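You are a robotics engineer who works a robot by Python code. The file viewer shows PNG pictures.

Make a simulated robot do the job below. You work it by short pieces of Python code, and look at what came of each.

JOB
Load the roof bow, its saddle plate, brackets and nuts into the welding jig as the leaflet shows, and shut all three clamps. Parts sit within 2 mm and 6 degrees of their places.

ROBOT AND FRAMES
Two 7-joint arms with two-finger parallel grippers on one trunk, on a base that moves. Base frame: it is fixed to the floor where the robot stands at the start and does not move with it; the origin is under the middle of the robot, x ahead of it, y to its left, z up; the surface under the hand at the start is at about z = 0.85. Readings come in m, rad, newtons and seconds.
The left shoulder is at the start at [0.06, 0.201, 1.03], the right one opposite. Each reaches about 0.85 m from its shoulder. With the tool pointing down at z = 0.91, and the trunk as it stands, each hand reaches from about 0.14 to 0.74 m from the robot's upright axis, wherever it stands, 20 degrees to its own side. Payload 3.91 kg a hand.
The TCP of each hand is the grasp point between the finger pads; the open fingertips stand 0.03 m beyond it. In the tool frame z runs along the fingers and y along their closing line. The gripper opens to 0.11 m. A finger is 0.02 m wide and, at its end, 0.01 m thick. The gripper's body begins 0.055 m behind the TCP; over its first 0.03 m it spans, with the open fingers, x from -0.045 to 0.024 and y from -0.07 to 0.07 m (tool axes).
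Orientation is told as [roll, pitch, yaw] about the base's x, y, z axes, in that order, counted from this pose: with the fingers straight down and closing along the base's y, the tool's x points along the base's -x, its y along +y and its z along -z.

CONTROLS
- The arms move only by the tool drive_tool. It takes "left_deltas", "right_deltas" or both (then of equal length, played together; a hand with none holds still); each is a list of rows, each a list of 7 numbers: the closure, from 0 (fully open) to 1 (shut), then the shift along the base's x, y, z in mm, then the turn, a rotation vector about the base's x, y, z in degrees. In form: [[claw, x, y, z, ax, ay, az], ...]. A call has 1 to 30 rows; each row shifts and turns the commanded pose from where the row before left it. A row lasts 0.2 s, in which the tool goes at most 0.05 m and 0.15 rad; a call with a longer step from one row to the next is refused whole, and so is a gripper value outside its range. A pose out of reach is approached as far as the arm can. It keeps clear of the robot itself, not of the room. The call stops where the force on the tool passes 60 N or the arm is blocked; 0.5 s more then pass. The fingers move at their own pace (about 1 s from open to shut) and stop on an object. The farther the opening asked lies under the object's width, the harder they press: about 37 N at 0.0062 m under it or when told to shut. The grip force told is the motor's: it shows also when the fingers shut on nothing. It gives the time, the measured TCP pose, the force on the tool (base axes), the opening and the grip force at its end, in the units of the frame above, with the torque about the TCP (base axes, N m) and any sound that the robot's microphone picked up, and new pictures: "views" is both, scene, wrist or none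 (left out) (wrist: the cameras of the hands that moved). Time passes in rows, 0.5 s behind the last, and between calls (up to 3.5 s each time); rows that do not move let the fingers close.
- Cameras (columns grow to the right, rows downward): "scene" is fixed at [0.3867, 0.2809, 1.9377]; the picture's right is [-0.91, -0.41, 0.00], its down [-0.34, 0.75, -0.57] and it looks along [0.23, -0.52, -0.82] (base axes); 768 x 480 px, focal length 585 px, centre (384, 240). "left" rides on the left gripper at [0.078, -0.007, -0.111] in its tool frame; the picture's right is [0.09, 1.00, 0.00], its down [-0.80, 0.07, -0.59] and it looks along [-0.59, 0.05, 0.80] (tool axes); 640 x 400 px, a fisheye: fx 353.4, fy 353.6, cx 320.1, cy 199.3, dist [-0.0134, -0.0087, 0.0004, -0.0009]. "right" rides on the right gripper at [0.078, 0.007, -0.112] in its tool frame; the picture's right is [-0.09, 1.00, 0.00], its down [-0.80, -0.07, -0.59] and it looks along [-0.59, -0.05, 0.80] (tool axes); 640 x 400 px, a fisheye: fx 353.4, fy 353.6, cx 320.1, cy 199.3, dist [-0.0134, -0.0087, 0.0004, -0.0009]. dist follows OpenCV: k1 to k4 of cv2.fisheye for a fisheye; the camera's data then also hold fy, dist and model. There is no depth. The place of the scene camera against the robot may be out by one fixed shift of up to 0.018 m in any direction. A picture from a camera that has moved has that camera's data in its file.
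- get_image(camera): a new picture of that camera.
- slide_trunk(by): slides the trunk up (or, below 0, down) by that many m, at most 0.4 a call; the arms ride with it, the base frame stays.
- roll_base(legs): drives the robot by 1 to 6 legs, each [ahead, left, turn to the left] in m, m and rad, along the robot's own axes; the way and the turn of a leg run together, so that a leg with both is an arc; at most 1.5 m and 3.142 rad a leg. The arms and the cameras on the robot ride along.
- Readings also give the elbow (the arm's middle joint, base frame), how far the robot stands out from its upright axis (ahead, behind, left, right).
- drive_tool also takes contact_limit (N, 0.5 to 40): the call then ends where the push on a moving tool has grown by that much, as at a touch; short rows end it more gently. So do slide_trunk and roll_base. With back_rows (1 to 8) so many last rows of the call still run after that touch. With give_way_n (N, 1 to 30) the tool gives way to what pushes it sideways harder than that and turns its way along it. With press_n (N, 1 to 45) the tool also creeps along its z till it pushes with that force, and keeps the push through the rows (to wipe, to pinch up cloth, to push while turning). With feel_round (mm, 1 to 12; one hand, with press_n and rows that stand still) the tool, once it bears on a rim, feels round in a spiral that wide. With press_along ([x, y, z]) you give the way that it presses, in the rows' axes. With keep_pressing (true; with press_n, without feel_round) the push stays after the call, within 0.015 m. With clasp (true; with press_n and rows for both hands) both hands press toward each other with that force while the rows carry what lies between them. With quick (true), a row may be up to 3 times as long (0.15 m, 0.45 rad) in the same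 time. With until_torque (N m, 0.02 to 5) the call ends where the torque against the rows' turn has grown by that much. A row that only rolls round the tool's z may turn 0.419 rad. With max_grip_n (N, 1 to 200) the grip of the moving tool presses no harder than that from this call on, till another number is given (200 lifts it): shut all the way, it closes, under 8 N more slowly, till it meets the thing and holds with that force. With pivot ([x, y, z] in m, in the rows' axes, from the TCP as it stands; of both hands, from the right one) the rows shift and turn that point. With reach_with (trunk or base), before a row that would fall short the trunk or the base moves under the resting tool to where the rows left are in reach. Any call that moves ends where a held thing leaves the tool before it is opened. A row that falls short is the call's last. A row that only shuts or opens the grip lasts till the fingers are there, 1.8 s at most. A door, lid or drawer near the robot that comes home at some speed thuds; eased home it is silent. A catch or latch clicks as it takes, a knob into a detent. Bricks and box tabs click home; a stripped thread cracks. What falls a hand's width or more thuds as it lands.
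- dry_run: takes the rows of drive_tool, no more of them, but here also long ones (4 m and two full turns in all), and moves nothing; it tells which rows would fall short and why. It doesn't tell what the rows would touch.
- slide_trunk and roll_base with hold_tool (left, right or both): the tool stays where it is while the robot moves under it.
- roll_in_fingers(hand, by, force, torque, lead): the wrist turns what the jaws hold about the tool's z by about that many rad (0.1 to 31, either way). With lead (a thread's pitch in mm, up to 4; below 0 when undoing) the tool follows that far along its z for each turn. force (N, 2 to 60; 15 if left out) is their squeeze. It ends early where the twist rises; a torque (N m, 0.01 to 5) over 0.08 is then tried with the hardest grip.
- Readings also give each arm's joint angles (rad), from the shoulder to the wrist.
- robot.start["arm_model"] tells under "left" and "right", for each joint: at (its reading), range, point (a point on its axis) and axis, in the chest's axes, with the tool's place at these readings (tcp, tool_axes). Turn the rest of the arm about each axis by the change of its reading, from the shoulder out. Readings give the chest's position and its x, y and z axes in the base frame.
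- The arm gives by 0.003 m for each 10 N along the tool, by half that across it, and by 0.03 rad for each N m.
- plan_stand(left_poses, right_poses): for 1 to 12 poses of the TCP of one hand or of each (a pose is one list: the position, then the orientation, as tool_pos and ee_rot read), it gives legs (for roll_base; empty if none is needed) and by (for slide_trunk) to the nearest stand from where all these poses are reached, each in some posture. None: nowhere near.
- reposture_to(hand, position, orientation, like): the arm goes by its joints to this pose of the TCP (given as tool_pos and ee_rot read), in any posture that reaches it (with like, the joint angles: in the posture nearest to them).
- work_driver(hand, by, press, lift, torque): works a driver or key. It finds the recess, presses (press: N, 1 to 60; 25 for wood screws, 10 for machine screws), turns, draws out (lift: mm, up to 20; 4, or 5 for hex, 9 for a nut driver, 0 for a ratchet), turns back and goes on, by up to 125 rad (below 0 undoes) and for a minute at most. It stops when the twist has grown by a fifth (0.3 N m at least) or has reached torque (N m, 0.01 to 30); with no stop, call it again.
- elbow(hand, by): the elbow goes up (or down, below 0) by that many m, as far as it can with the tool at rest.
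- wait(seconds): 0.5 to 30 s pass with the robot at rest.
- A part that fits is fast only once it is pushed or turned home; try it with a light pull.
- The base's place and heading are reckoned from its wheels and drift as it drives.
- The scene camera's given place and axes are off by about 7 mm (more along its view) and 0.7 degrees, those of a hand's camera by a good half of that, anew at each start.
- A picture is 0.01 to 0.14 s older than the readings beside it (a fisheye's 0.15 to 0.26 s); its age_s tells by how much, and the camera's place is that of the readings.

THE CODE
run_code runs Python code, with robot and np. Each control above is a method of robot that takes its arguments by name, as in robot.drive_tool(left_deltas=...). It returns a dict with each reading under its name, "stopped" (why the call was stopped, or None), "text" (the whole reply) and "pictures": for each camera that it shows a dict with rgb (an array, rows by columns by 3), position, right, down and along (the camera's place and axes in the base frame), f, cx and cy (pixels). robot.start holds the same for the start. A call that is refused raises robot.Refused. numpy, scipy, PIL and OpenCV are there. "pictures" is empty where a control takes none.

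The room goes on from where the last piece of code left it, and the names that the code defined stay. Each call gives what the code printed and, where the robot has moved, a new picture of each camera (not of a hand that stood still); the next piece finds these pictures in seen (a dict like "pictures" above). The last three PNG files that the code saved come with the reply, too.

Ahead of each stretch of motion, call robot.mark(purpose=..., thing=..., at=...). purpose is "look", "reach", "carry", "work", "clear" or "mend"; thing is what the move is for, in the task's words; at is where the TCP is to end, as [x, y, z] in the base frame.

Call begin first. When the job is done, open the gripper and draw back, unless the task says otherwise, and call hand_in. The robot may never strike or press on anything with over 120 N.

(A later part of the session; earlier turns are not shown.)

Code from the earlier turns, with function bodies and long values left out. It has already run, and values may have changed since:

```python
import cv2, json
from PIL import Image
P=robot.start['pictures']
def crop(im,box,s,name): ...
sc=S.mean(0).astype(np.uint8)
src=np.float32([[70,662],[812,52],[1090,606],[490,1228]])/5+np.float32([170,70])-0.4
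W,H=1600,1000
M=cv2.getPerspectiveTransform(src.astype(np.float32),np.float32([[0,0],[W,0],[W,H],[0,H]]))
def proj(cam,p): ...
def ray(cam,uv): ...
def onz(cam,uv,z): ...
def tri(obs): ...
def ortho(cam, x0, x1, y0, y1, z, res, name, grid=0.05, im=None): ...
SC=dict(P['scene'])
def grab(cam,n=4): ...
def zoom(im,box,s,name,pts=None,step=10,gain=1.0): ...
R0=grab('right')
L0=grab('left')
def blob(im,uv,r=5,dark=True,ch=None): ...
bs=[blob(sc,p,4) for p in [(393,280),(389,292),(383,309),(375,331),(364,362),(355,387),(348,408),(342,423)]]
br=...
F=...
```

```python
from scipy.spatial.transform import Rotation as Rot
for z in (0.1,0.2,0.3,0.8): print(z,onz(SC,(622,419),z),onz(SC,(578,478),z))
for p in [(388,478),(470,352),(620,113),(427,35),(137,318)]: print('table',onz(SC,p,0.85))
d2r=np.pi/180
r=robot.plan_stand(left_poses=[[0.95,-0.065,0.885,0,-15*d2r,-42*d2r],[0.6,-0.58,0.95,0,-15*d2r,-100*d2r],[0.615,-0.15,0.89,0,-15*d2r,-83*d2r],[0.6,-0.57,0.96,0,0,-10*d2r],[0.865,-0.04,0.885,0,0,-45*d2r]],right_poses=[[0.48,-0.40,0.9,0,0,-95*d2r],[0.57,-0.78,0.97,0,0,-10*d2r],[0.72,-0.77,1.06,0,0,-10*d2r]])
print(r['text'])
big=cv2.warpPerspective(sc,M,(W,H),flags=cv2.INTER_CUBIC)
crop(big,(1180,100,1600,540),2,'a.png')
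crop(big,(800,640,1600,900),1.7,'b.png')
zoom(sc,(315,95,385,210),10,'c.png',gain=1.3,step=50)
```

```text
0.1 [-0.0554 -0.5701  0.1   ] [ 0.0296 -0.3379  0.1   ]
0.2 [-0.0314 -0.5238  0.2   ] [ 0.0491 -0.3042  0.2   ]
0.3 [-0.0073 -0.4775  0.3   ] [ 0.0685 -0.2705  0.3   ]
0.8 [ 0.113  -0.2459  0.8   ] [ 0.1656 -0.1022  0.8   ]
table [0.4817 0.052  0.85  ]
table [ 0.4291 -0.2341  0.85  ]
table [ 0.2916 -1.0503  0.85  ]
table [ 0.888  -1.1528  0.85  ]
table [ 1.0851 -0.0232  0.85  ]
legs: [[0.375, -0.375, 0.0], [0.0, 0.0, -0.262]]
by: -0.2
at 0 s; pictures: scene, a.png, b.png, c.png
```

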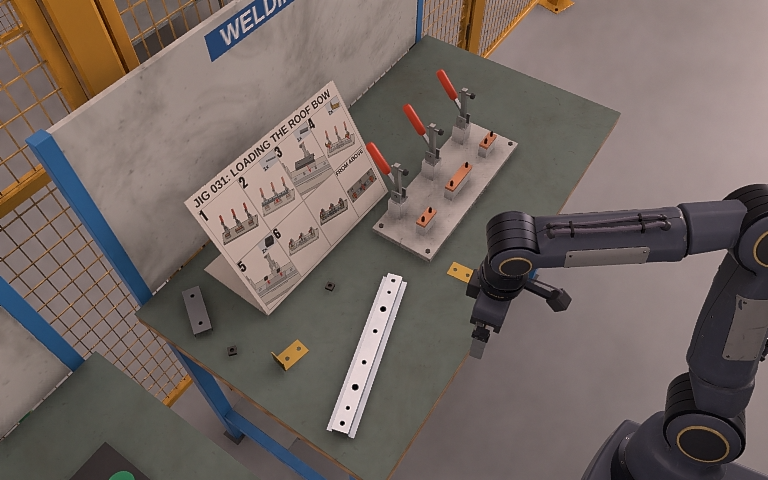

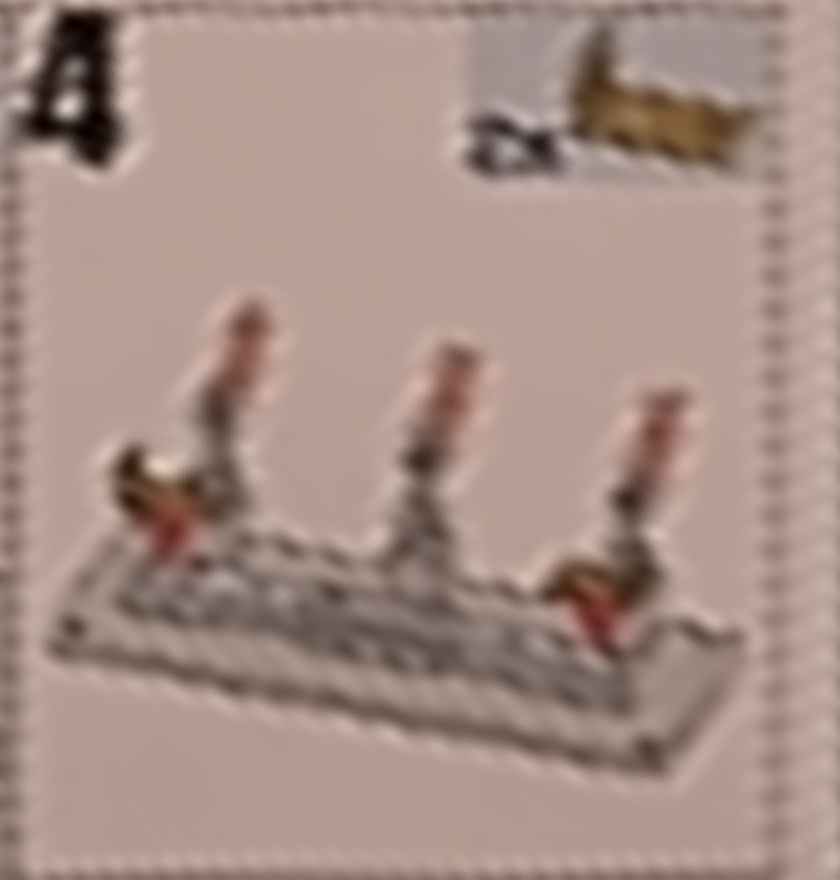

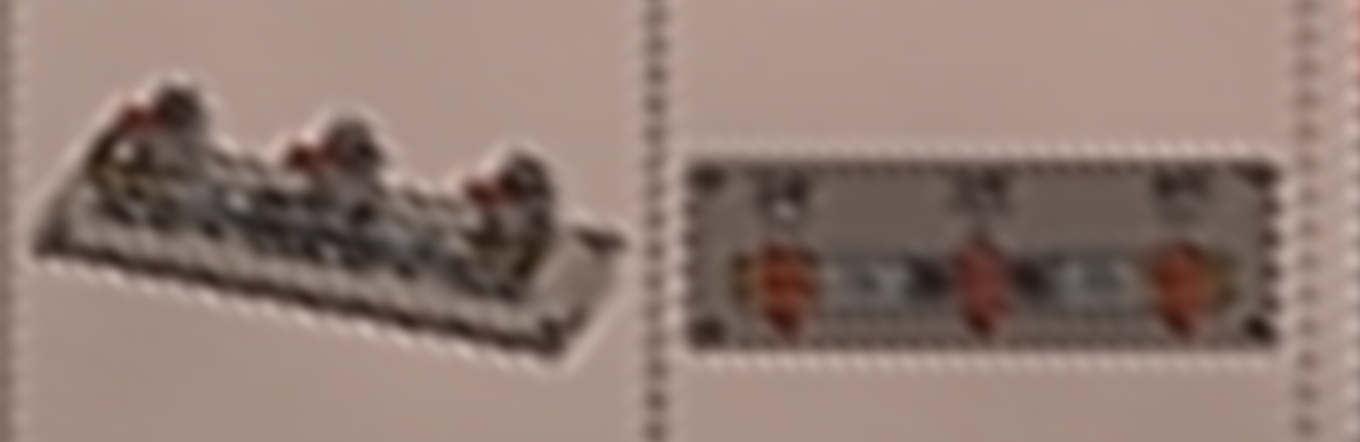

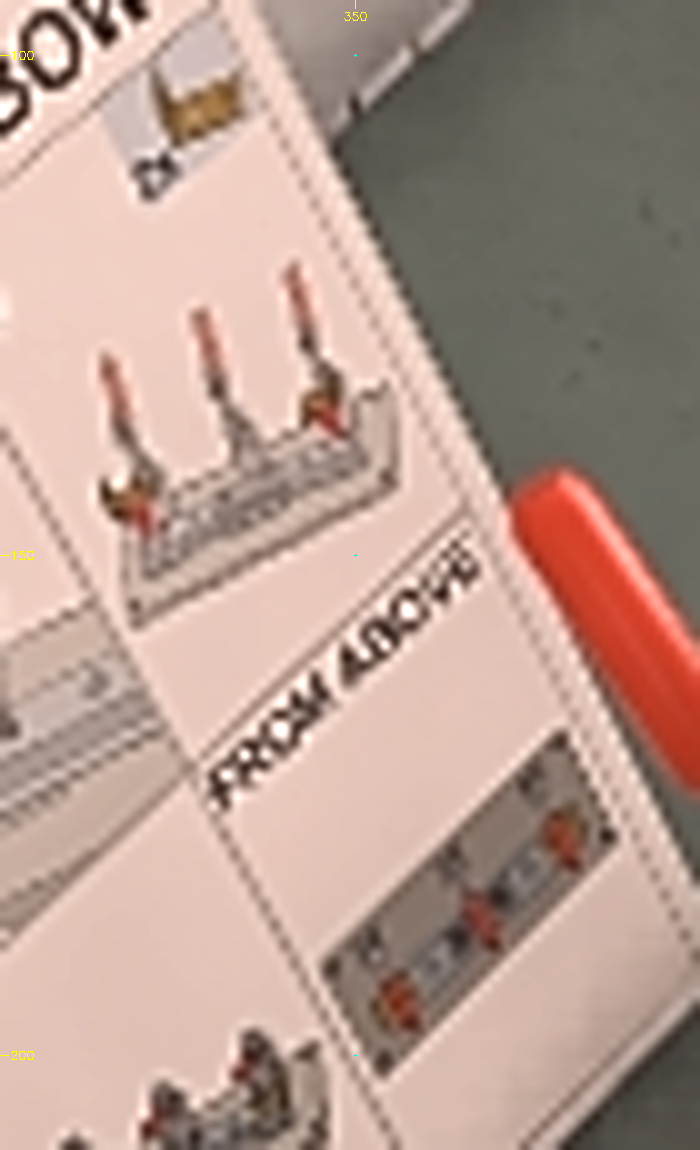

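```python
from scipy.spatial.transform import Slerp
Rd=np.diag([-1.,1,-1])
ST=robot.start
def E(r=0,p=0,y=0): return Rot.from_euler('xyz',[r,p,y],degrees=True)
def pose(h,s=None):
    s=s or ST
    return np.array(s[h+'_tool_pos'],float),Rot.from_euler('xyz',s[h+'_ee_rot'])
TU=E(y=-10).apply([1,0,0]);TV=E(y=-10).apply([0,1,0]);Z=np.array([0,0,1.])
def test(d,v0,phi,h,ps,verbose=False):
    b=TU*(0.473-d)+TV*v0;Rb=E(y=-10-phi)
    p0,r0=pose(h);rows=[]
    for p,r in ps:
        p1=Rb.inv().apply(np.array(p)-b);r1=Rb.inv()*r
        rows.append([0,*((p1-p0)*1000),*(r1*r0.inv()).as_rotvec(degrees=True)]);p0,r0=p1,r1
    o=robot.dry_run(**{h+'_deltas':[[float(x) for x in r] for r in rows]})
    print(h,b,o['text'])
Lp=[([0.615,-0.135,0.89],E(0,-18,-83)),([0.615,-0.135,0.98],E(0,-18,-83)),([0.6,-0.59,0.95],E(0,-18,-100)),([0.7,-0.1,1.0],E(0,-18,-60)),([0.955,-0.065,0.885],E(0,-18,-42)),([0.7,-0.1,1.0],E(0,-18,-60)),([0.6,-0.59,0.95],E(0,-18,-100)),([0.76,-0.06,0.9],E(0,0,-20)),([0.63,-0.44,0.96],E(0,0,-10)),([0.865,-0.04,0.885],E(0,0,-45)),([0.6,-0.58,0.96],E(0,0,-10)),([0.755,-0.25,0.885],E(0,0,0)),([0.59,-0.65,0.97],E(0,0,-10))]
Rp=[([0.48,-0.40,0.9],E(0,0,-95)),([0.55,-0.87,1.0],E(0,0,-10)),([0.57,-0.78,0.97],E(0,0,-10)),([0.72,-0.77,1.06],E(0,-10,-10)),([0.745,-0.63,1.06],E(0,-10,-10)),([0.77,-0.49,1.06],E(0,-10,-10))]
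for a in [(0.235,-0.28,10),(0.25,-0.27,10)]:
    test(*a,'left',Lp);test(*a,'right',Rp)
```

```text
Traceback (most recent call last):
  File "code7", line 21, in <module>
    test(*a,'left',Lp);test(*a,'right',Rp)
    ~~~~^^^^^^^^^^^^^^
  File "code7", line 16, in test
    o=robot.dry_run(**{h+'_deltas':[[float(x) for x in r] for r in rows]})
Refused: row 11 goes too far
at 0 s; pictures: scene
```

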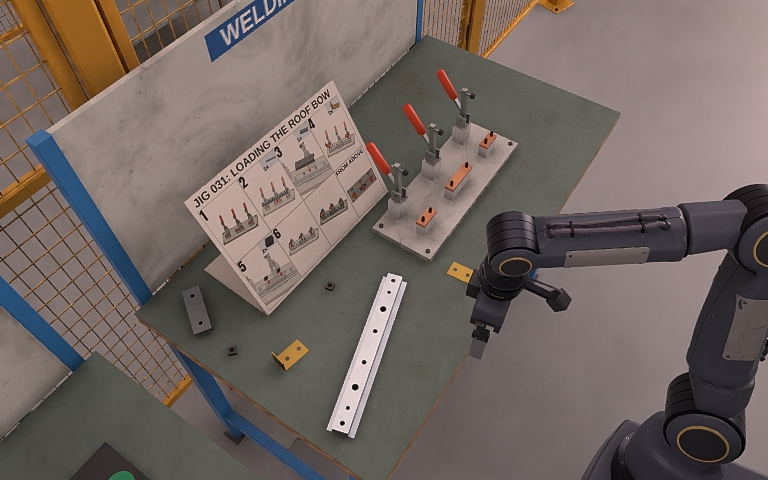

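```python
for a in [(0.235,-0.28,10),(0.25,-0.27,10)]:
    print(a)
    test(*a,'left',Lp[:7]);test(*a,'left',Lp[7:]);test(*a,'right',Rp)
```

```text
(0.235, -0.28, 10)
left [ 0.1858 -0.3171  0.    ] every row is in reach
left [ 0.1858 -0.3171  0.    ] left hand would fall short: row 6 (row 6: the arm would meet the other arm; short by 0.037 m and 0.017 rad; the last pose is in reach with the trunk moved by 0.1 m; with reach_with the robot looks for a place from which the rows are in reach)
right [ 0.1858 -0.3171  0.    ] every row is in reach
(0.25, -0.27, 10)
left [ 0.1727 -0.3046  0.    ] every row is in reach
left [ 0.1727 -0.3046  0.    ] left hand would fall short: row 6 (row 6: the arm would meet the other arm; short by 0.012 m and 0.0 rad; the last pose is in reach with the trunk moved by 0.05 m; with reach_with the robot looks for a place from which the rows are in reach)
right [ 0.1727 -0.3046  0.    ] every row is in reach
at 0 s; pictures: scene
```

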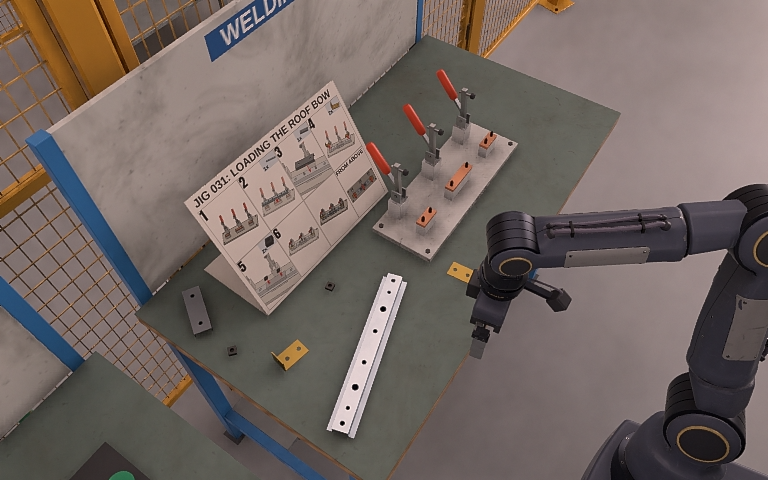

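```python
robot.mark(purpose='reach',thing='roof bow',at=[0.58,-0.156,1.175])
ST=robot.roll_base(legs=[[0.223,-0.272,-0.352]])
print(ST['text'])
S1=grab('scene');R1=grab('right');L1=grab('left')
```

```text
t: 2.6
left_tool_pos: [0.5737, -0.1545, 1.175]
left_ee_rot: [-0.001, 0.003, -0.35]
left_force: [0.0, -1.0, -0.9]
left_torque: [0.0, 0.0, 0.02]
left_finger_gap: 0.1102
left_grip_force: 0.0
left_joint angles: [-0.099, -0.106, 0.065, 1.613, -0.34, 1.688, 0.133]
left_elbow: [0.2978, -0.0081, 1.3458]
right_tool_pos: [0.4924, -0.6365, 1.0863]
right_ee_rot: [0.001, 0.002, -0.353]
right_force: [0.4, -0.1, -0.1]
right_torque: [-0.04, 0.03, -0.02]
right_finger_gap: 0.1101
right_grip_force: 0.0
right_joint angles: [0.075, 0.222, 0.384, 1.635, -0.421, 1.424, 0.393]
right_elbow: [0.1837, -0.6499, 1.3375]
trunk travel left (down, up): [-0.474, 0.116]
robot x, y, heading: [0.1641, -0.3032, -0.355]
stands out: [0.47, 0.287, 0.385, 0.393]
chest position: [0.1685, -0.3033, 1.0293]
chest axes: [[0.9392, -0.3435, -0.0014], [0.3435, 0.9392, 0.0], [0.0013, -0.0005, 1.0]]
at 3 s; pictures: scene, right, left
```

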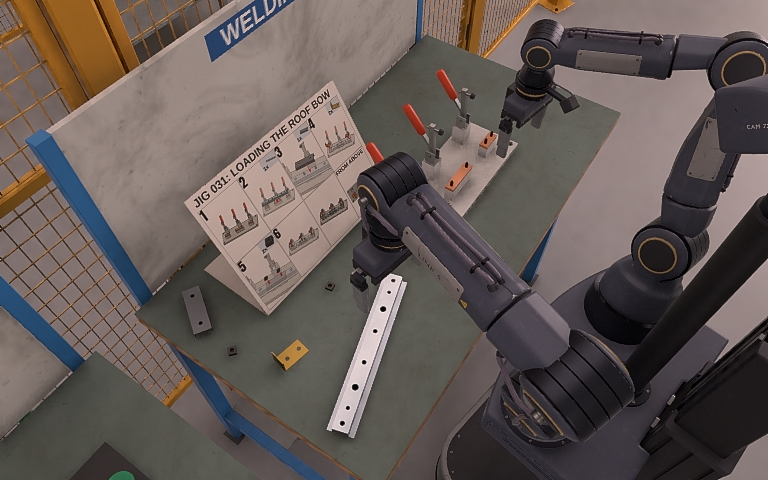

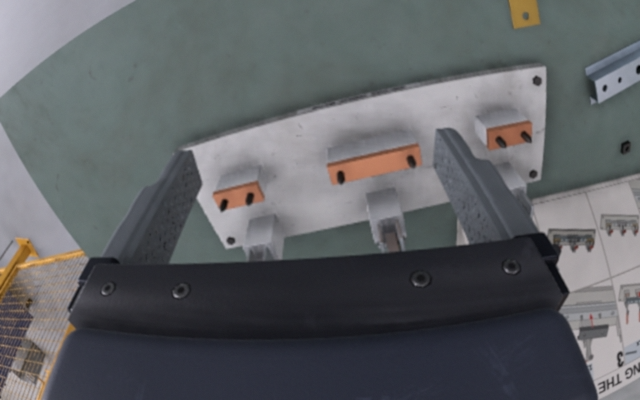

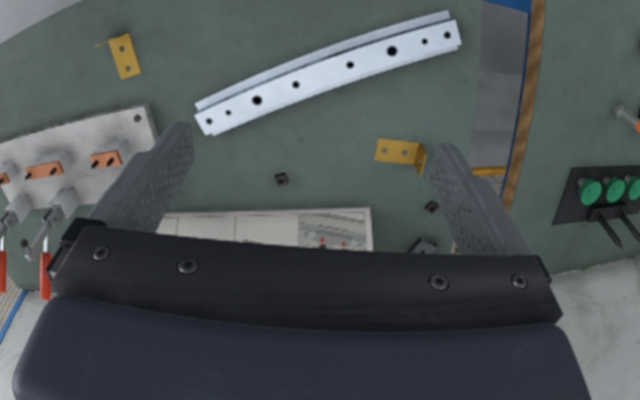

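```python
zoom(R1['rgb'],(160,130,430,260),5,'a.png')
zoom(R1['rgb'],(420,0,640,200),6,'b.png')
zoom(L1['rgb'],(0,20,230,300),5,'c.png')
```

```text
at 3 s; pictures: a.png, b.png, c.png
```

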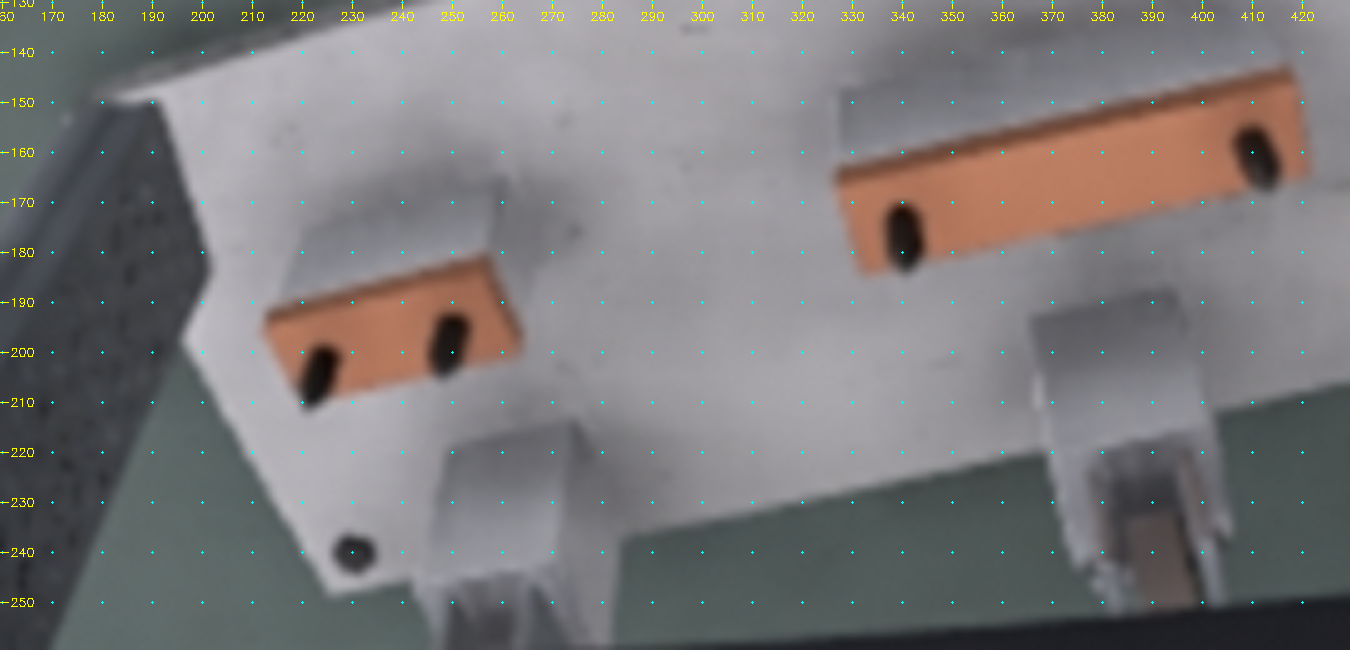

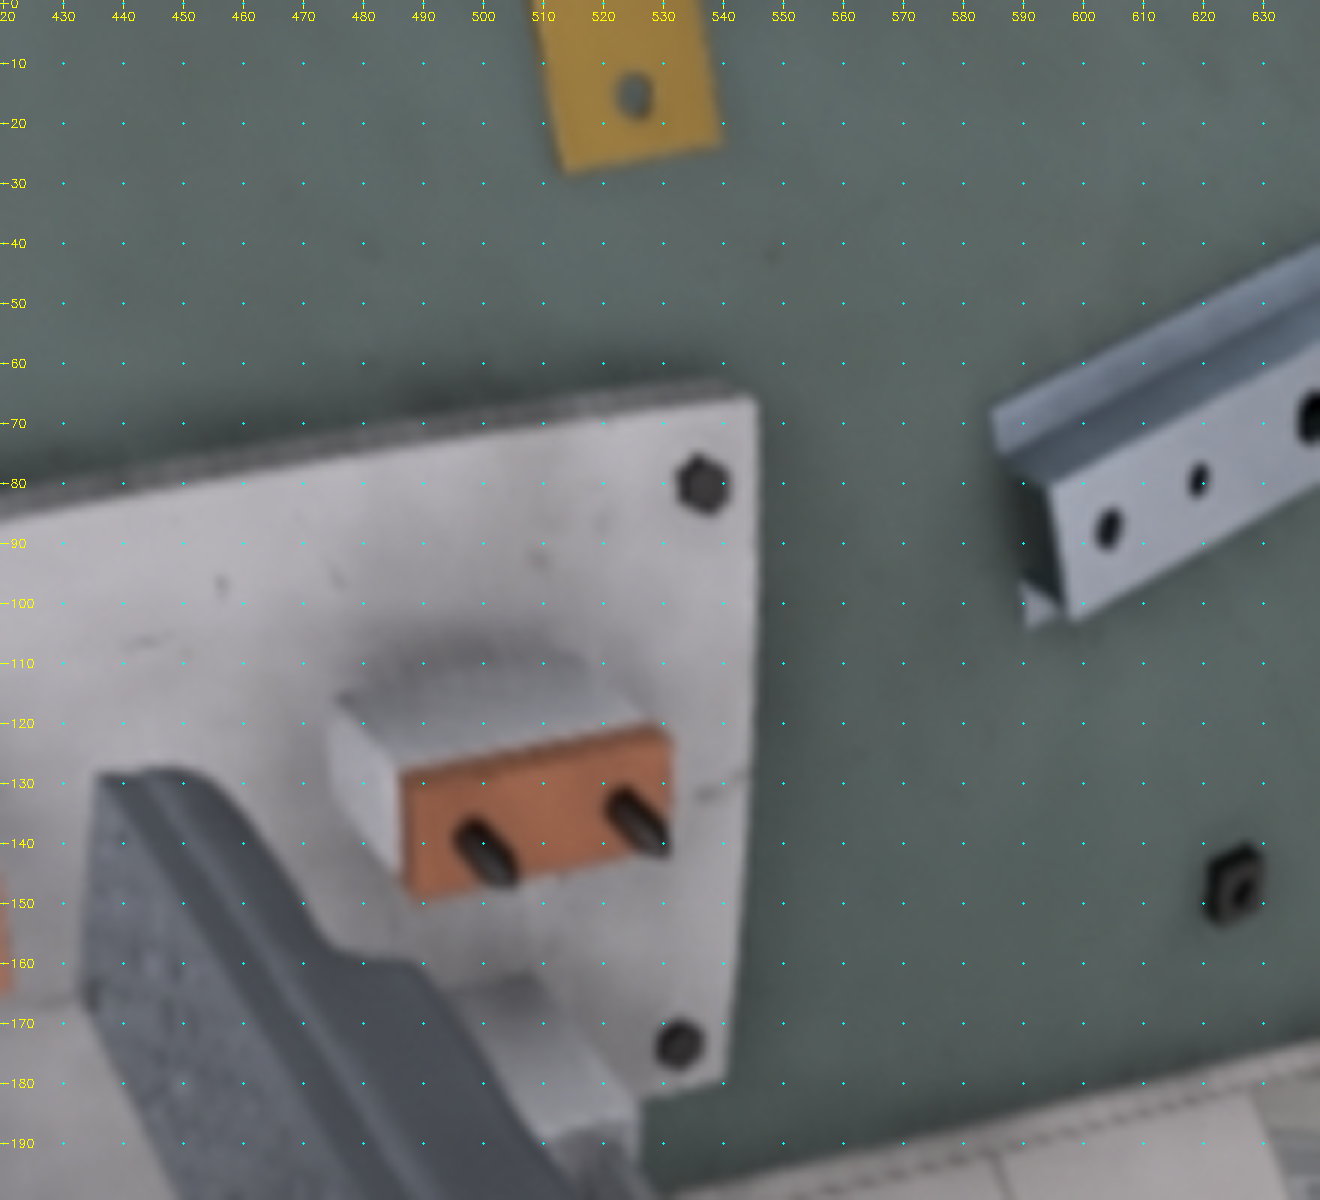

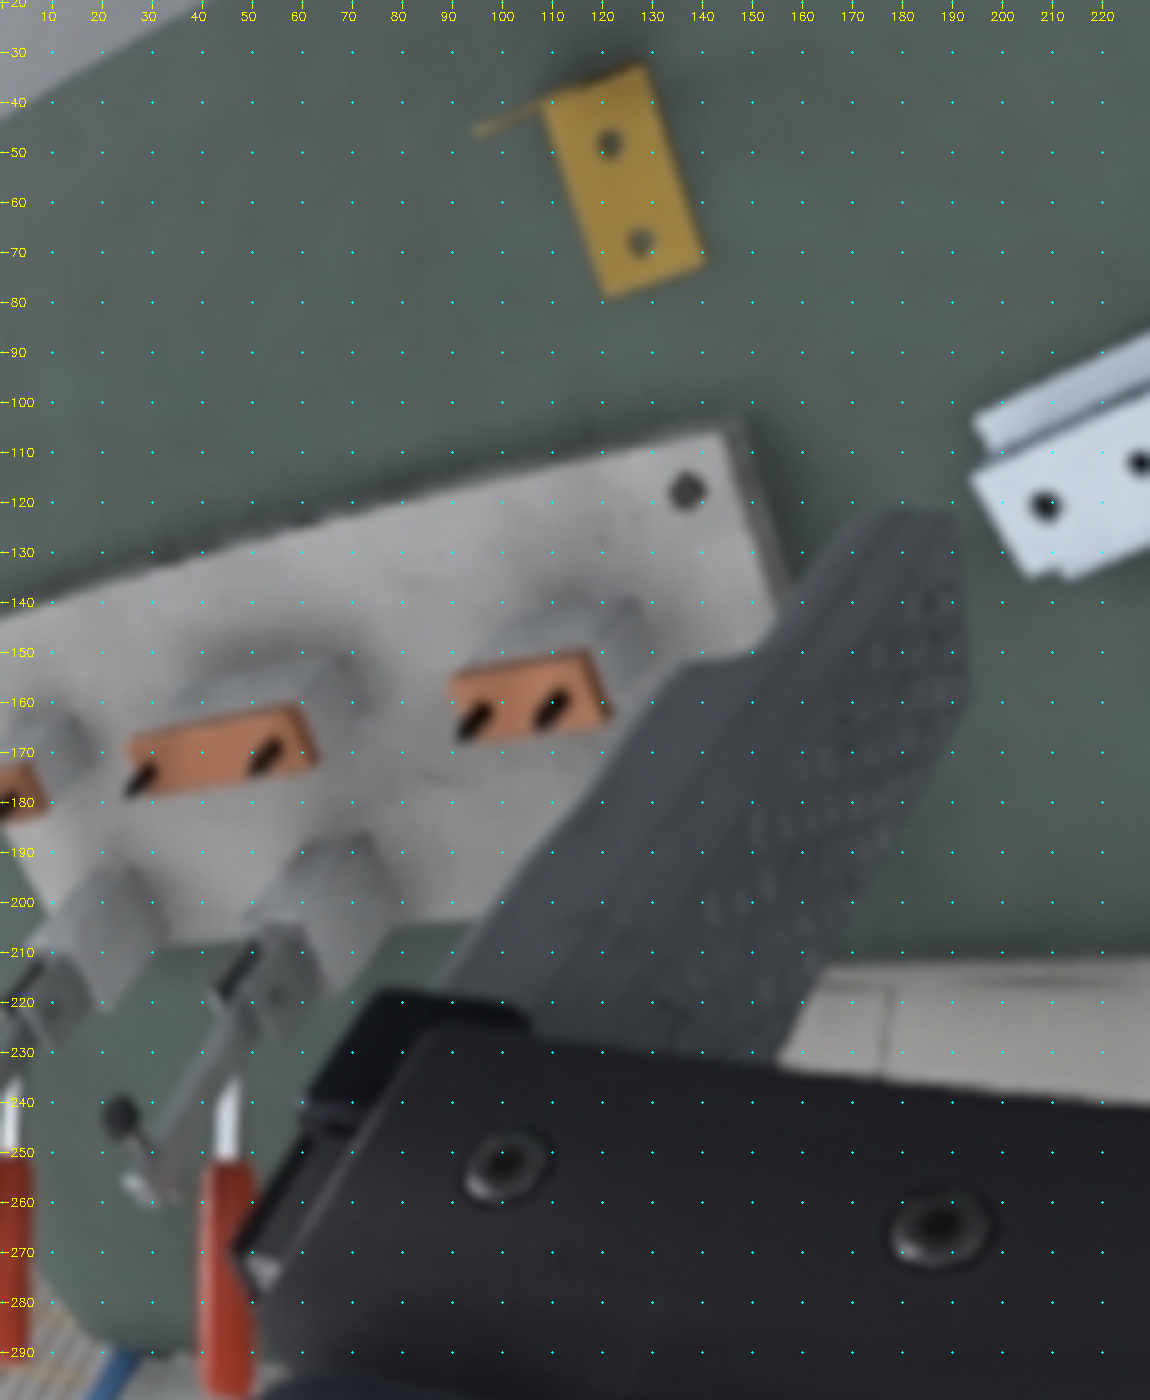

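```python
zoom(L1['rgb'],(360,120,480,270),8,'a.png',gain=1.6)
a=zoom(L0['rgb'],(160,110,220,180),8,None,gain=1.8);b=zoom(L0['rgb'],(415,130,475,200),8,None,gain=1.8)
c=zoom(R0['rgb'],(160,135,220,205),8,None,gain=1.6);d=zoom(R1['rgb'],(415,115,475,185),8,None,gain=1.3)
Image.fromarray(np.vstack([np.hstack([a,b]),np.hstack([c,d])])).save('b.png')
zoom(sc,(170,270,345,380),7,'c.png',gain=1.5)
for h,c in (('left',L0),('right',R0)):
    p,r=pose(h,robot.start);T=r.as_matrix()@Rd
    print(T.T@(c['position']-p),T.T@c['right'],T.T@c['down'],T.T@c['along'])
for h,c in (('left',L1),('right',R1)):
    p,r=pose(h);T=r.as_matrix()@Rd
    print(T.T@(c['position']-p),T.T@c['right'],T.T@c['down'],T.T@c['along'])
print(L1['position'],seen['left']['position'],grab('left',1)['position'],ST['left_ee_rot'])
```

```text
[ 0.0783 -0.0055 -0.1119] [0.0869 0.9962 0.0001] [-0.8009  0.0699 -0.5946] [-0.5924  0.0516  0.804 ]
[ 0.0779  0.0072 -0.1109] [-0.0888  0.996  -0.0002] [-0.8017 -0.0716 -0.5934] [-0.5911 -0.0525  0.8048]
[ 0.0773 -0.0057 -0.111 ] [ 0.0877  0.9961 -0.0002] [-0.8014  0.0703 -0.594 ] [-0.5917  0.0524  0.8045]
[ 0.0781  0.0065 -0.1128] [-0.086   0.9963  0.0011] [-0.8023 -0.0686 -0.593 ] [-0.5907 -0.0519  0.8053]
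[ 0.4995 -0.1334  1.2862] [ 0.4995 -0.1334  1.2862] [ 0.4995 -0.1334  1.2862] [-0.001, 0.003, -0.35]
at 3 s; pictures: a.png, b.png, c.png
```

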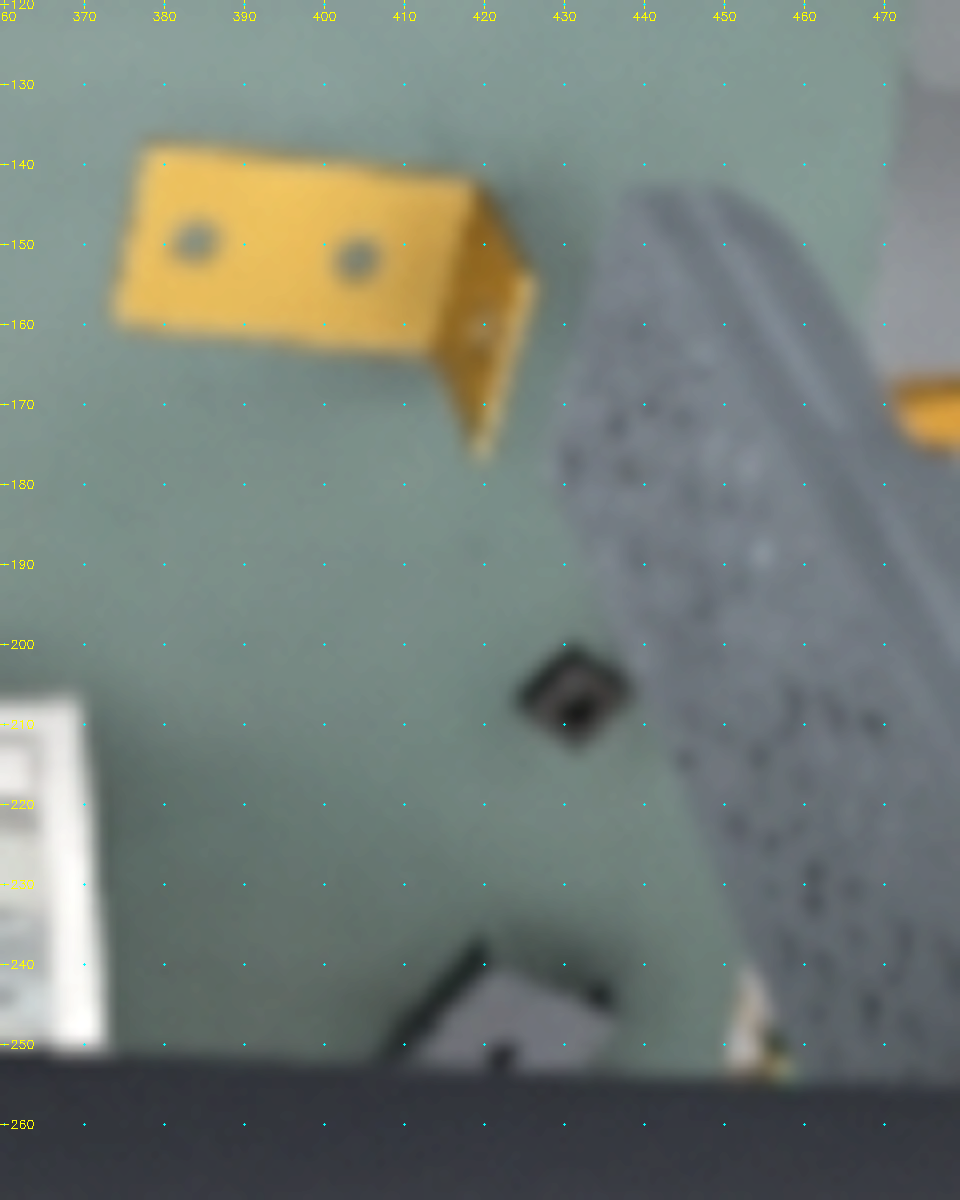

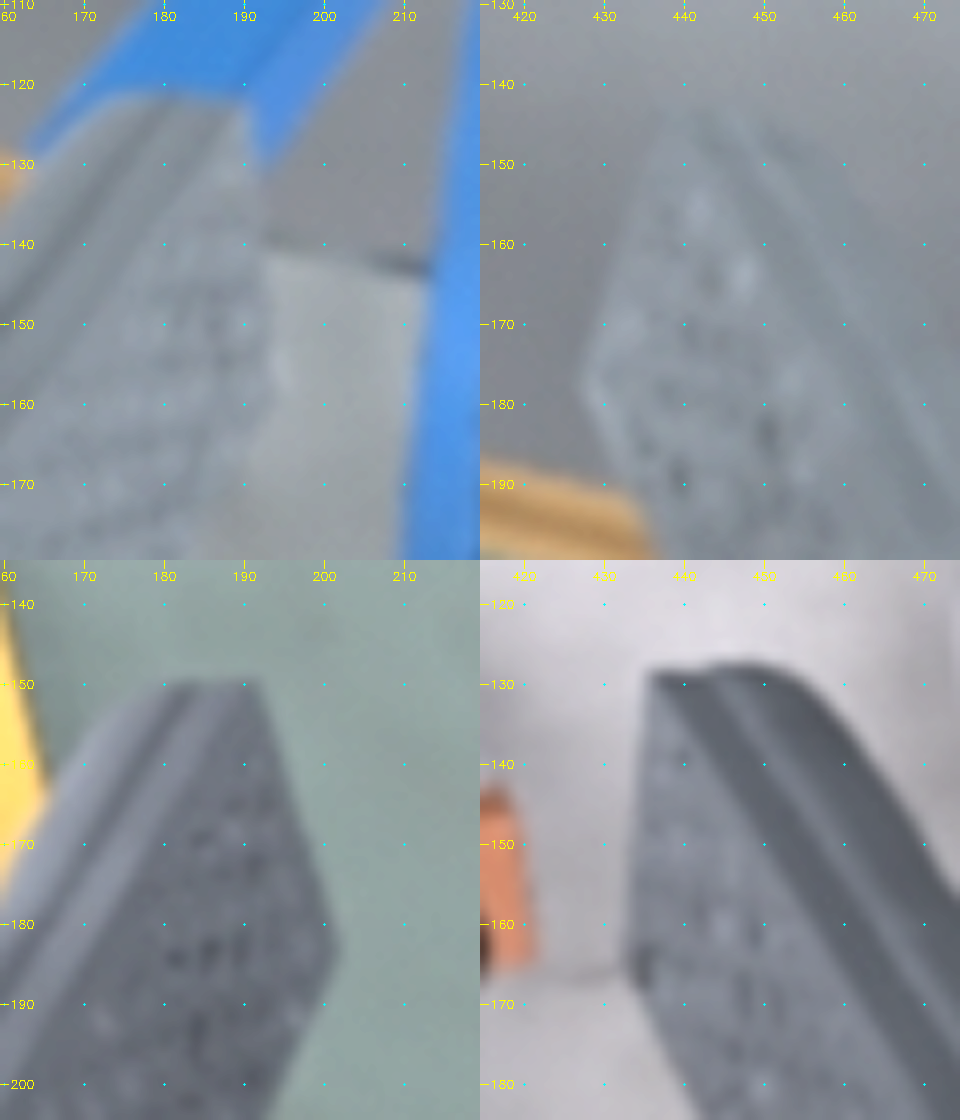

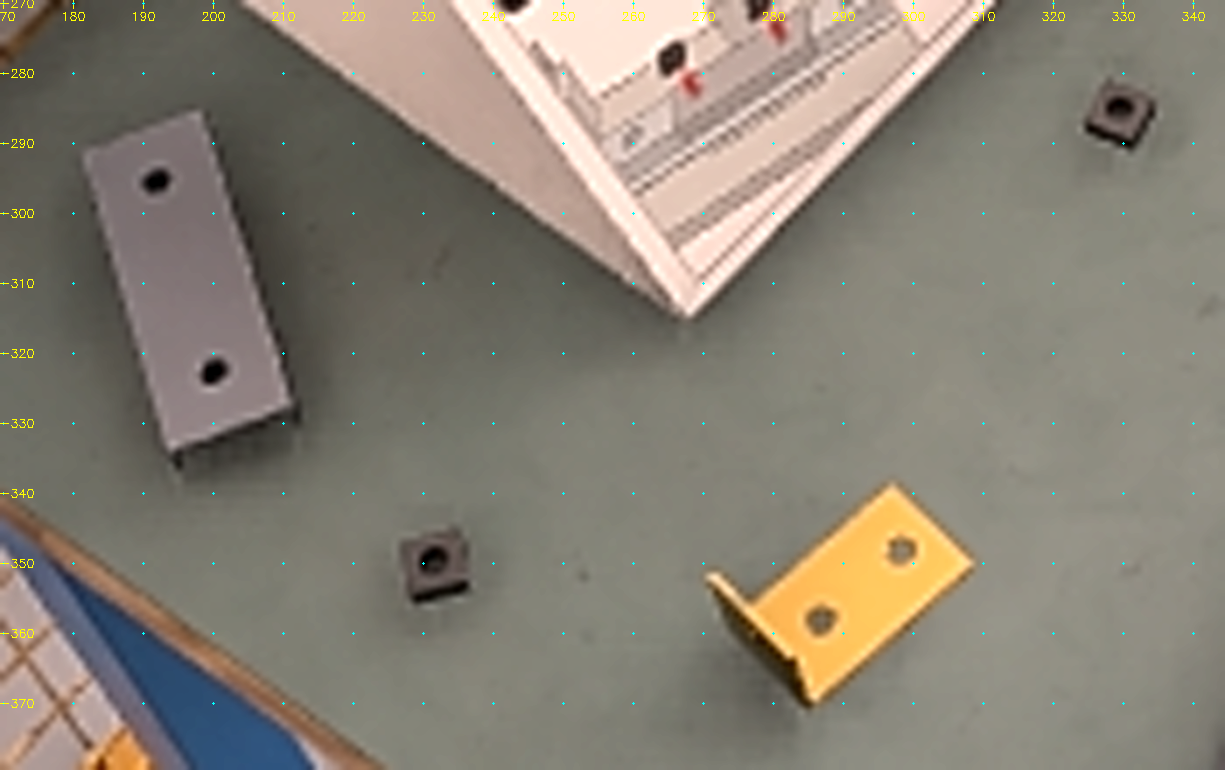

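```python
from scipy.optimize import least_squares
from scipy.sparse import lil_matrix
def orth(A):
    U,_,V=np.linalg.svd(A);return U@V
MN={}
for h,s in (('left',-1),('right',1)):
    A=np.array([[0,1,0],[-0.8046,0,-0.5938],[-0.5938,0,0.8046]]).T
    Rz=E(y=5*s).as_matrix()
    MN[h]=(Rz@np.array([0.0783,0,-0.1115]),orth(Rz@A))
def cR(c): return orth(np.array([c['right'],c['down'],c['along']]).T)
def mk(c,p,R):
    d=dict(c);d['position']=p;d['right'],d['down'],d['along']=R[:,0],R[:,1],R[:,2];return d
def toolof(h,c):
    T=cR(c)@MN[h][1].T;return c['position']-T@MN[h][0],T
def rv(x): return cv2.Rodrigues(np.array(x,float))[0]
CAL={'left':np.zeros(6),'right':np.zeros(6),'scene':np.zeros(6),'base':np.zeros(3)}
def tcam(h,c=None,cal=None):
    x=(cal or CAL)[h];return mk(c or L0,MN[h][0]+x[:3],rv(x[3:])@MN[h][1])
def fix(h,c,cal=None,old=False):
    cal=cal or CAL;x=cal[h]
    if h=='scene': return mk(c,SC['position']+x[:3],rv(x[3:])@cR(SC))
    p,T=toolof(h,c)
    if old:
        b=cal['base'];Q=rv([0,0,b[2]]);p=Q@p+[b[0],b[1],0];T=Q@T
    return mk(c,p+T@(MN[h][0]+x[:3]),T@rv(x[3:])@MN[h][1])
VIEW={'S':('scene',SC,False),'R0':('right',R0,True),'R1':('right',R1,False),'L1':('left',L1,False)}
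OBS={k:{} for k in VIEW}
YB=[1,0.3,-1.0]
def ob(v,n,uv,r=0,ch=None,s=None):
    q=blob(VIEW[v][1]['rgb'],uv,r,ch=ch) if r else np.array(uv,float)
    if np.linalg.norm(q-uv)>2.5: print('moved',v,n,uv,q)
    OBS[v][n]=(q,s or (0.3 if r else 0.6))
for i,p in enumerate(bs): ob('S','h%d'%i,p,4,s=0.2)
for i,p in enumerate(br): ob('R0','h%d'%i,p,s=0.3)
for i,(p,r) in enumerate([((209,121),6),((228,112),5),((257,100),8),((296,85),6),((350,65),6),((392,51),8),((424,41),6),((447,35),6)]): ob('L1','h%d'%i,p,r)
ob('R1','h0',(604,87.5),6);ob('R1','h1',(619,79.5),5)
ob('S','boltFL',(427.3,250.6),4);ob('S','boltBL',(380.8,225.2),4);ob('S','boltFR',(509.7,143),4)
ob('R1','boltFL',(536.6,80.3),7);ob('R1','boltBL',(532.8,173.5),6);ob('L1','boltFL',(137,118),6)
ob('R1','boltBR',(230.4,240.2),6);ob('R0','boltBR',(7,251.6))
for i,p in enumerate([(422.6,218.6),(429.8,209.6),(451.1,182.8),(466,164.4),(485.2,140.5),(490.9,133.4)]): ob('S','p%d'%i,p,s=0.4)
for i,p in enumerate([(525.6,136.5),(500.5,141.5),(410.9,160.9),(340.5,176.8),(249.4,198.4),(223.4,204.7)]): ob('R1','p%d'%i,p,s=0.5)
for i,p in enumerate([(110,161.2),(94.7,163.5),(52.8,170.6),(28.2,175.3)]): ob('L1','p%d'%i,p,s=0.5)
ob('R0','p2',(62.3,252.8));ob('R0','p3',(32,247))
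ob('S','B2',(455,269),3,YB);ob('S','B1',(467.3,274.8),3,YB,s=0.5);ob('R0','B2',(154,171),5,YB);ob('R1','B2',(525,15.5),7,YB);ob('L1','B2',(127.8,68),6,YB);ob('L1','B1',(121.6,48.3),6,YB)
ob('S','A1',(286.7,358.2),4,YB);ob('S','A2',(298.3,348.2),4,YB);ob('L1','A1',(404.3,151.8),6,YB);ob('L1','A2',(384,150),6,YB)
ob('S','nA',(231.7,350.3));ob('L1','nA',(431.3,206.5));ob('S','nB',(329.6,285.8));ob('R1','nB',(625,147));ob('L1','nB',(281,179),11,s=0.6)
ob('S','sn',(200,322.5),4);ob('L1','sn',(422,251.8));ob('S','sc1',(193.8,333.8));ob('L1','sc1',(436.8,247.5));ob('S','sc2',(211.4,327));ob('L1','sc2',(421.2,240.3))
ob('S','leafL',(267.8,315));ob('L1','leafL',(369.5,206.7))
ob('S','pad0',(405,171.9));ob('L1','pad0',(23.5,242.7));ob('S','pad1',(440.3,131.7));ob('R0','pad1',(35,325.5))
ob('S','piv0',(395.4,196));ob('L1','piv0',(55.6,218.7));ob('S','piv1',(429.8,155.8));ob('R0','piv1',(63.2,294.8));ob('S','piv2',(460.3,120.3));ob('R0','piv2',(8.5,279))
# tool-fixed: (hand, point, uv, sigma)
TF=[('left',(0.01,-0.055,0.03),(190.7,122)),('left',(-0.01,-0.055,0.03),(193.9,159.5)),('left',(0.01,0.055,0.03),(437.3,143)),('left',(-0.01,0.055,0.03),(427.2,178.5)),
('right',(0.01,-0.055,0.03),(191.7,149.3)),('right',(-0.01,-0.055,0.03),(202.3,183.7)),('right',(0.01,0.055,0.03),(435.3,128.2)),('right',(-0.01,0.055,0.03),(432.2,165.7))]
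for h,p,uv in TF: print(h,proj(tcam(h),p)-uv)
SAMEZ=[['h%d'%i for i in range(8)],['p%d'%i for i in range(6)],['boltFL','boltBL','boltFR','boltBR'],['A1','A2','B1','B2'],['nA','nB'],['sn','sc1','sc2','sf'],['piv0','piv1','piv2'],['pad0','pad1','pad2']]
LM={}
def BA(show=True):
    names=sorted({n for o in OBS.values() for n in o})
    for n in names:
        if n not in LM:
            o=[(fix(VIEW[v][0],VIEW[v][1],old=VIEW[v][2]),OBS[v][n][0]) for v in OBS if n in OBS[v]]
            LM[n]=tri(o)[0] if len(o)>1 else onz(*o[0],0.87)
    ix={n:i for i,n in enumerate(names)}
    x0=np.concatenate([CAL['left'],CAL['right'],CAL['scene'],CAL['base'],[0,0],*[LM[n] for n in names]])
    pre={v:([ix[n] for n in o],np.array([o[n][0] for n in o]),np.array([o[n][1] for n in o])[:,None]) for v,o in OBS.items() if o}
    def un(x): return {'left':x[:6],'right':x[6:12],'scene':x[12:18],'base':x[18:21]},x[23:].reshape(-1,3)
    def f(x,rep=False):
        cal,X=un(x);out=[]
        for v,(i,uv,s) in pre.items():
            h,c,old=VIEW[v];e=proj(fix(h,c,cal,old),X[i])-uv;out.append((e/s).ravel())
            if rep: print(v,'rms %.2f'%np.sqrt((e**2).mean()),[(names[k],np.round(q,1).tolist()) for k,q in zip(i,e) if np.abs(q).max()>0.9])
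        tc={h:tcam(h,cal=cal) for h in ('left','right')}
        e=np.array([proj(tc[h],np.array(p)+[np.sign(p[0])*x[21],0,x[22]])-uv for h,p,uv in TF]);out.append(e.ravel()/0.5)
        if rep: print('TF rms %.2f'%np.sqrt((e**2).mean()),x[21:23])
        for h in ('left','right'): out.append(cal[h]/([0.003]*3+[0.005]*3))
        out.append(cal['scene']/([0.012]*3+[0.01]*3));out.append(cal['base']/[0.008,0.008,0.01]);out.append(x[21:23]/0.001)
        for g in SAMEZ:
            z=np.array([X[ix[n],2] for n in g if n in ix])
            if len(z): out.append((z-z.mean())/0.0002)
        out.append((X.ravel()-x0[23:])/0.5)
        return np.concatenate(out)
    s=least_squares(f,x0,x_scale=0.001,loss='soft_l1',f_scale=2.0)
    cal,X=un(s.x);CAL.update(cal)
    sd=np.sqrt(np.diag(np.linalg.inv(s.jac.T@s.jac)))
    for n in names: LM[n]=X[ix[n]].copy()
    f(s.x,True)
    for k,i in (('left',0),('right',6),('scene',12)): print(k,np.round(CAL[k]*1000,1),'+-',np.round(sd[i:i+6]*1000,1))
    print('base',CAL['base'])
    if show:
        for n in names:
            if show is True or any(n.startswith(q) for q in show): print(n,LM[n],np.round(sd[23+3*ix[n]:26+3*ix[n]]*1000,1))
BA()
```

```text
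left [10.5686  4.762 ]
left [10.749   4.8016]
left [1.8568 2.409 ]
left [1.7282 2.3209]
right [ 9.3432 -3.891 ]
right [ 8.9718 -2.8791]
right [ 3.6314 -1.438 ]
right [ 3.351  -1.3984]
S rms 1.16 [('pad0', [3.6, -3.0]), ('piv0', [2.8, -7.4])]
R0 rms 0.21 []
R1 rms 0.10 []
L1 rms 11.00 [('pad0', [55.3, -0.3]), ('piv0', [54.6, -0.3])]
TF rms 0.21 [-0.0004 -0.0008]
left [-4.3  3.4  3.8  3.2  0.4 -5.4] +- [0.4 0.4 1.1 1.9 2.5 1.6]
right [-1.6  2.9  3.7 -2.8  0.2  3.1] +- [0.4 0.3 1.1 1.4 2.9 1.7]
scene [ 4.7  4.7 -6.1 -9.2 -0.3 -0.4] +- [4.  3.  4.3 3.3 3.8 1.6]
base [-0.0043  0.0023  0.001 ]
A1 [ 0.7611 -0.0772  0.8493] [1.2 0.9 1.3]
A2 [ 0.7507 -0.1053  0.8493] [1.2 0.8 1.3]
B1 [ 0.5002 -0.4085  0.8493] [0.8 0.8 1.3]
B2 [ 0.5299 -0.4114  0.8493] [0.6 0.6 1.3]
boltBL [ 0.7229 -0.4446  0.8642] [0.9 0.7 1.4]
boltBR [ 0.6533 -0.8387  0.8642] [1.1 1.  1.4]
boltFL [ 0.6001 -0.4224  0.8642] [0.7 0.6 1.4]
boltFR [ 0.5308 -0.8176  0.8642] [1.2 1.7 1.4]
h0 [ 0.6381 -0.3194  0.8676] [0.7 0.6 1.3]
h1 [ 0.6345 -0.2895  0.8676] [0.7 0.6 1.3]
h2 [ 0.6297 -0.2479  0.8677] [0.8 0.6 1.4]
h3 [ 0.6234 -0.1954  0.8676] [0.8 0.6 1.4]
h4 [ 0.6153 -0.1259  0.8676] [0.8 0.7 1.4]
h5 [ 0.609  -0.0732  0.8676] [0.8 0.7 1.4]
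h6 [ 0.604  -0.0316  0.8676] [0.9 0.8 1.4]
h7 [ 0.6006 -0.0018  0.8676] [0.9 0.9 1.4]
leafL [ 0.8434 -0.1434  0.8512] [2.5 1.3 3.6]
nA [ 0.8688 -0.0459  0.851 ] [1.8 1.2 1.9]
nB [ 0.7593 -0.2594  0.851 ] [1.2 1.  1.8]
p0 [ 0.6328 -0.469   0.9079] [0.8 0.7 1.4]
p1 [ 0.6274 -0.4986  0.9079] [0.8 0.6 1.4]
p2 [ 0.6111 -0.5927  0.9079] [0.8 0.6 1.4]
p3 [ 0.5992 -0.6616  0.9079] [0.8 0.6 1.4]
p4 [ 0.5827 -0.7557  0.9079] [0.8 0.8 1.4]
p5 [ 0.5776 -0.7854  0.9079] [0.9 0.8 1.4]
pad0 [ 0.6845 -0.5033  1.0118] [2.2 7.6 2.1]
pad1 [ 0.6627 -0.6347  1.0117] [1.8 2.6 2.1]
piv0 [ 0.7076 -0.5063  0.9335] [2.5 9.2 2.2]
piv1 [ 0.6804 -0.6284  0.9335] [1.8 2.4 2.1]
piv2 [ 0.6549 -0.7709  0.9334] [1.7 2.9 2.2]
sc1 [ 0.9551 -0.0427  0.8592] [2.2 1.3 2.1]
sc2 [ 0.9304 -0.0695  0.8592] [2.1 1.3 2.1]
sn [ 0.9581 -0.0693  0.8592] [2.  1.2 2.1]
at 3 s; pictures: none, as the robot has not moved
```

```python
OBS['L1']['pad1']=OBS['L1'].pop('pad0');OBS['L1']['piv1']=OBS['L1'].pop('piv0')
ob('S','sf',(191.8,295.3),4)
BA()
cS=fix('scene',SC);cL1=fix('left',L1);cR1=fix('right',R1);cR0=fix('right',R0,old=True)
def line(ns):
    X=np.array([LM[n] for n in ns]);c=X.mean(0);d=np.linalg.svd(X-c)[2][0];d=d*np.sign(d@(X[-1]-X[0]));return c,d,np.degrees(np.arctan2(d[1],d[0])),(X-c)@d,(X-c)@np.cross(Z,d)
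print(line(['h%d'%i for i in range(7,-1,-1)]));print(line(['p%d'%i for i in range(6)]))
print('copper',tri([(cR1,(531.3,122)),(cL1,(116.3,150.3)),(cS,(424,226.3))]))
print('tip',tri([(cR1,(530.8,142.2)),(cL1,(106.8,165.3)),(cS,(423,215.5))]))
print('A top',tri([(cL1,(425.8,153.5)),(cS,(283,364))]),tri([(cL1,(419.3,177.3)),(cS,(270.7,351.3))]))
print('B top',tri([(cL1,(94,46.3)),(cR0,(121,150))]))
for p in [(181.3,291),(198.2,285.2),(211.4,327),(193.8,333.8)]: print(onz(cS,p,LM['sn'][2]))
ortho(cL1,0.55,0.7,-0.36,0.04,LM['h0'][2],0.0003,'a.png',0.01)
ortho(cR1,0.53,0.68,-0.83,-0.43,0.901,0.0003,'b.png',0.01)
```

```text
S rms 0.12 []
R0 rms 0.17 []
R1 rms 0.10 []
L1 rms 0.12 []
TF rms 0.23 [-0.0004 -0.0008]
left [-4.1  3.7  3.9  4.4 -0.8 -4.3] +- [0.4 0.4 1.1 1.8 2.5 1.5]
right [-1.5  2.9  3.7 -3.3 -0.5  3.1] +- [0.4 0.3 1.1 1.4 2.9 1.7]
scene [  7.8   4.5  -7.7 -10.1   1.8  -1. ] +- [4.  2.9 4.2 3.3 3.8 1.6]
base [-0.0039  0.002   0.0006]
A1 [ 0.761  -0.0779  0.8498] [1.2 0.8 1.3]
A2 [ 0.7506 -0.106   0.8498] [1.2 0.8 1.3]
B1 [ 0.5002 -0.4088  0.8498] [0.8 0.7 1.3]
B2 [ 0.5299 -0.4116  0.8498] [0.6 0.6 1.3]
boltBL [ 0.7227 -0.4447  0.8648] [0.9 0.7 1.4]
boltBR [ 0.6531 -0.8382  0.8648] [1.  1.  1.4]
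boltFL [ 0.6    -0.4226  0.8648] [0.7 0.6 1.4]
boltFR [ 0.5308 -0.8173  0.8648] [1.2 1.6 1.4]
h0 [ 0.6381 -0.3197  0.8682] [0.7 0.6 1.3]
h1 [ 0.6344 -0.2898  0.8682] [0.7 0.6 1.3]
h2 [ 0.6297 -0.2482  0.8682] [0.8 0.6 1.3]
h3 [ 0.6235 -0.1958  0.8682] [0.8 0.6 1.3]
h4 [ 0.6154 -0.1263  0.8682] [0.8 0.6 1.3]
h5 [ 0.6092 -0.0738  0.8682] [0.8 0.7 1.3]
h6 [ 0.6042 -0.0322  0.8682] [0.9 0.7 1.3]
h7 [ 0.6008 -0.0025  0.8682] [0.9 0.8 1.3]
leafL [ 0.843  -0.1441  0.852 ] [2.4 1.2 3.5]
nA [ 0.8683 -0.0468  0.8518] [1.8 1.2 1.8]
nB [ 0.7591 -0.2598  0.8518] [1.2 0.9 1.8]
p0 [ 0.6326 -0.4691  0.9085] [0.8 0.6 1.4]
p1 [ 0.6273 -0.4987  0.9085] [0.8 0.6 1.4]
p2 [ 0.611  -0.5927  0.9085] [0.7 0.6 1.4]
p3 [ 0.599  -0.6615  0.9085] [0.8 0.6 1.4]
p4 [ 0.5826 -0.7554  0.9085] [0.8 0.7 1.4]
p5 [ 0.5775 -0.785   0.9085] [0.8 0.8 1.4]
pad0 [ 0.6886 -0.4934  1.0106] [1.6 2.2 1.9]
pad1 [ 0.6634 -0.6362  1.0106] [1.4 2.4 1.9]
piv0 [ 0.7051 -0.4849  0.9327] [1.6 2.2 2.1]
piv1 [ 0.6811 -0.6294  0.9327] [1.4 2.2 2.1]
piv2 [ 0.6554 -0.772   0.9327] [1.6 2.9 2.1]
sc1 [ 0.9543 -0.0435  0.8601] [2.2 1.3 2.1]
sc2 [ 0.9297 -0.0703  0.8601] [2.1 1.2 2.1]
sf [ 1.0092 -0.1162  0.8601] [2.1 1.3 2.1]
sn [ 0.9571 -0.07    0.8601] [2.  1.2 2.1]
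(array([ 0.6194, -0.161 ,  0.8682]), array([ 0.1166, -0.9932, -0.    ]), np.float64(-83.30123385399618), array([-0.1596, -0.1297, -0.0879, -0.0349,  0.035 ,  0.0878,  0.1296,
        0.1598]), array([-0.    , -0.0001,  0.    ,  0.0001,  0.    ,  0.    , -0.0001,
        0.    ]))
(array([ 0.605 , -0.6271,  0.9085]), array([-0.1718, -0.9851, -0.    ]), np.float64(-99.89210997899684), array([-0.1604, -0.1303, -0.0349,  0.0349,  0.1302,  0.1603]), array([ 0.0001, -0.0001, -0.    , -0.    , -0.    ,  0.    ]))
copper (array([ 0.6237, -0.456 ,  0.9005]), [array([-0.1, -0.4]), array([-0.3,  0.3]), array([-0.2,  0.1])])
tip (array([ 0.6328, -0.469 ,  0.9196]), [array([-0.1, -0.7]), array([-0.3,  0.2]), array([-0.3, -0. ])])
A top (array([ 0.7506, -0.0534,  0.8825]), [array([-0. ,  0.1]), array([0., 0.])]) (array([ 0.7851, -0.0663,  0.8836]), [array([ 0. , -0.1]), array([-0. , -0.1])])
B top (array([ 0.4795, -0.4238,  0.885 ]), [array([ 0.8, -0.4]), array([-0.9,  0.4])])
[ 1.0358 -0.116   0.8601]
[ 1.0116 -0.1425  0.8601]
[ 0.9305 -0.071   0.8601]
[ 0.9541 -0.0436  0.8601]
at 3 s; pictures: a.png, b.png
```

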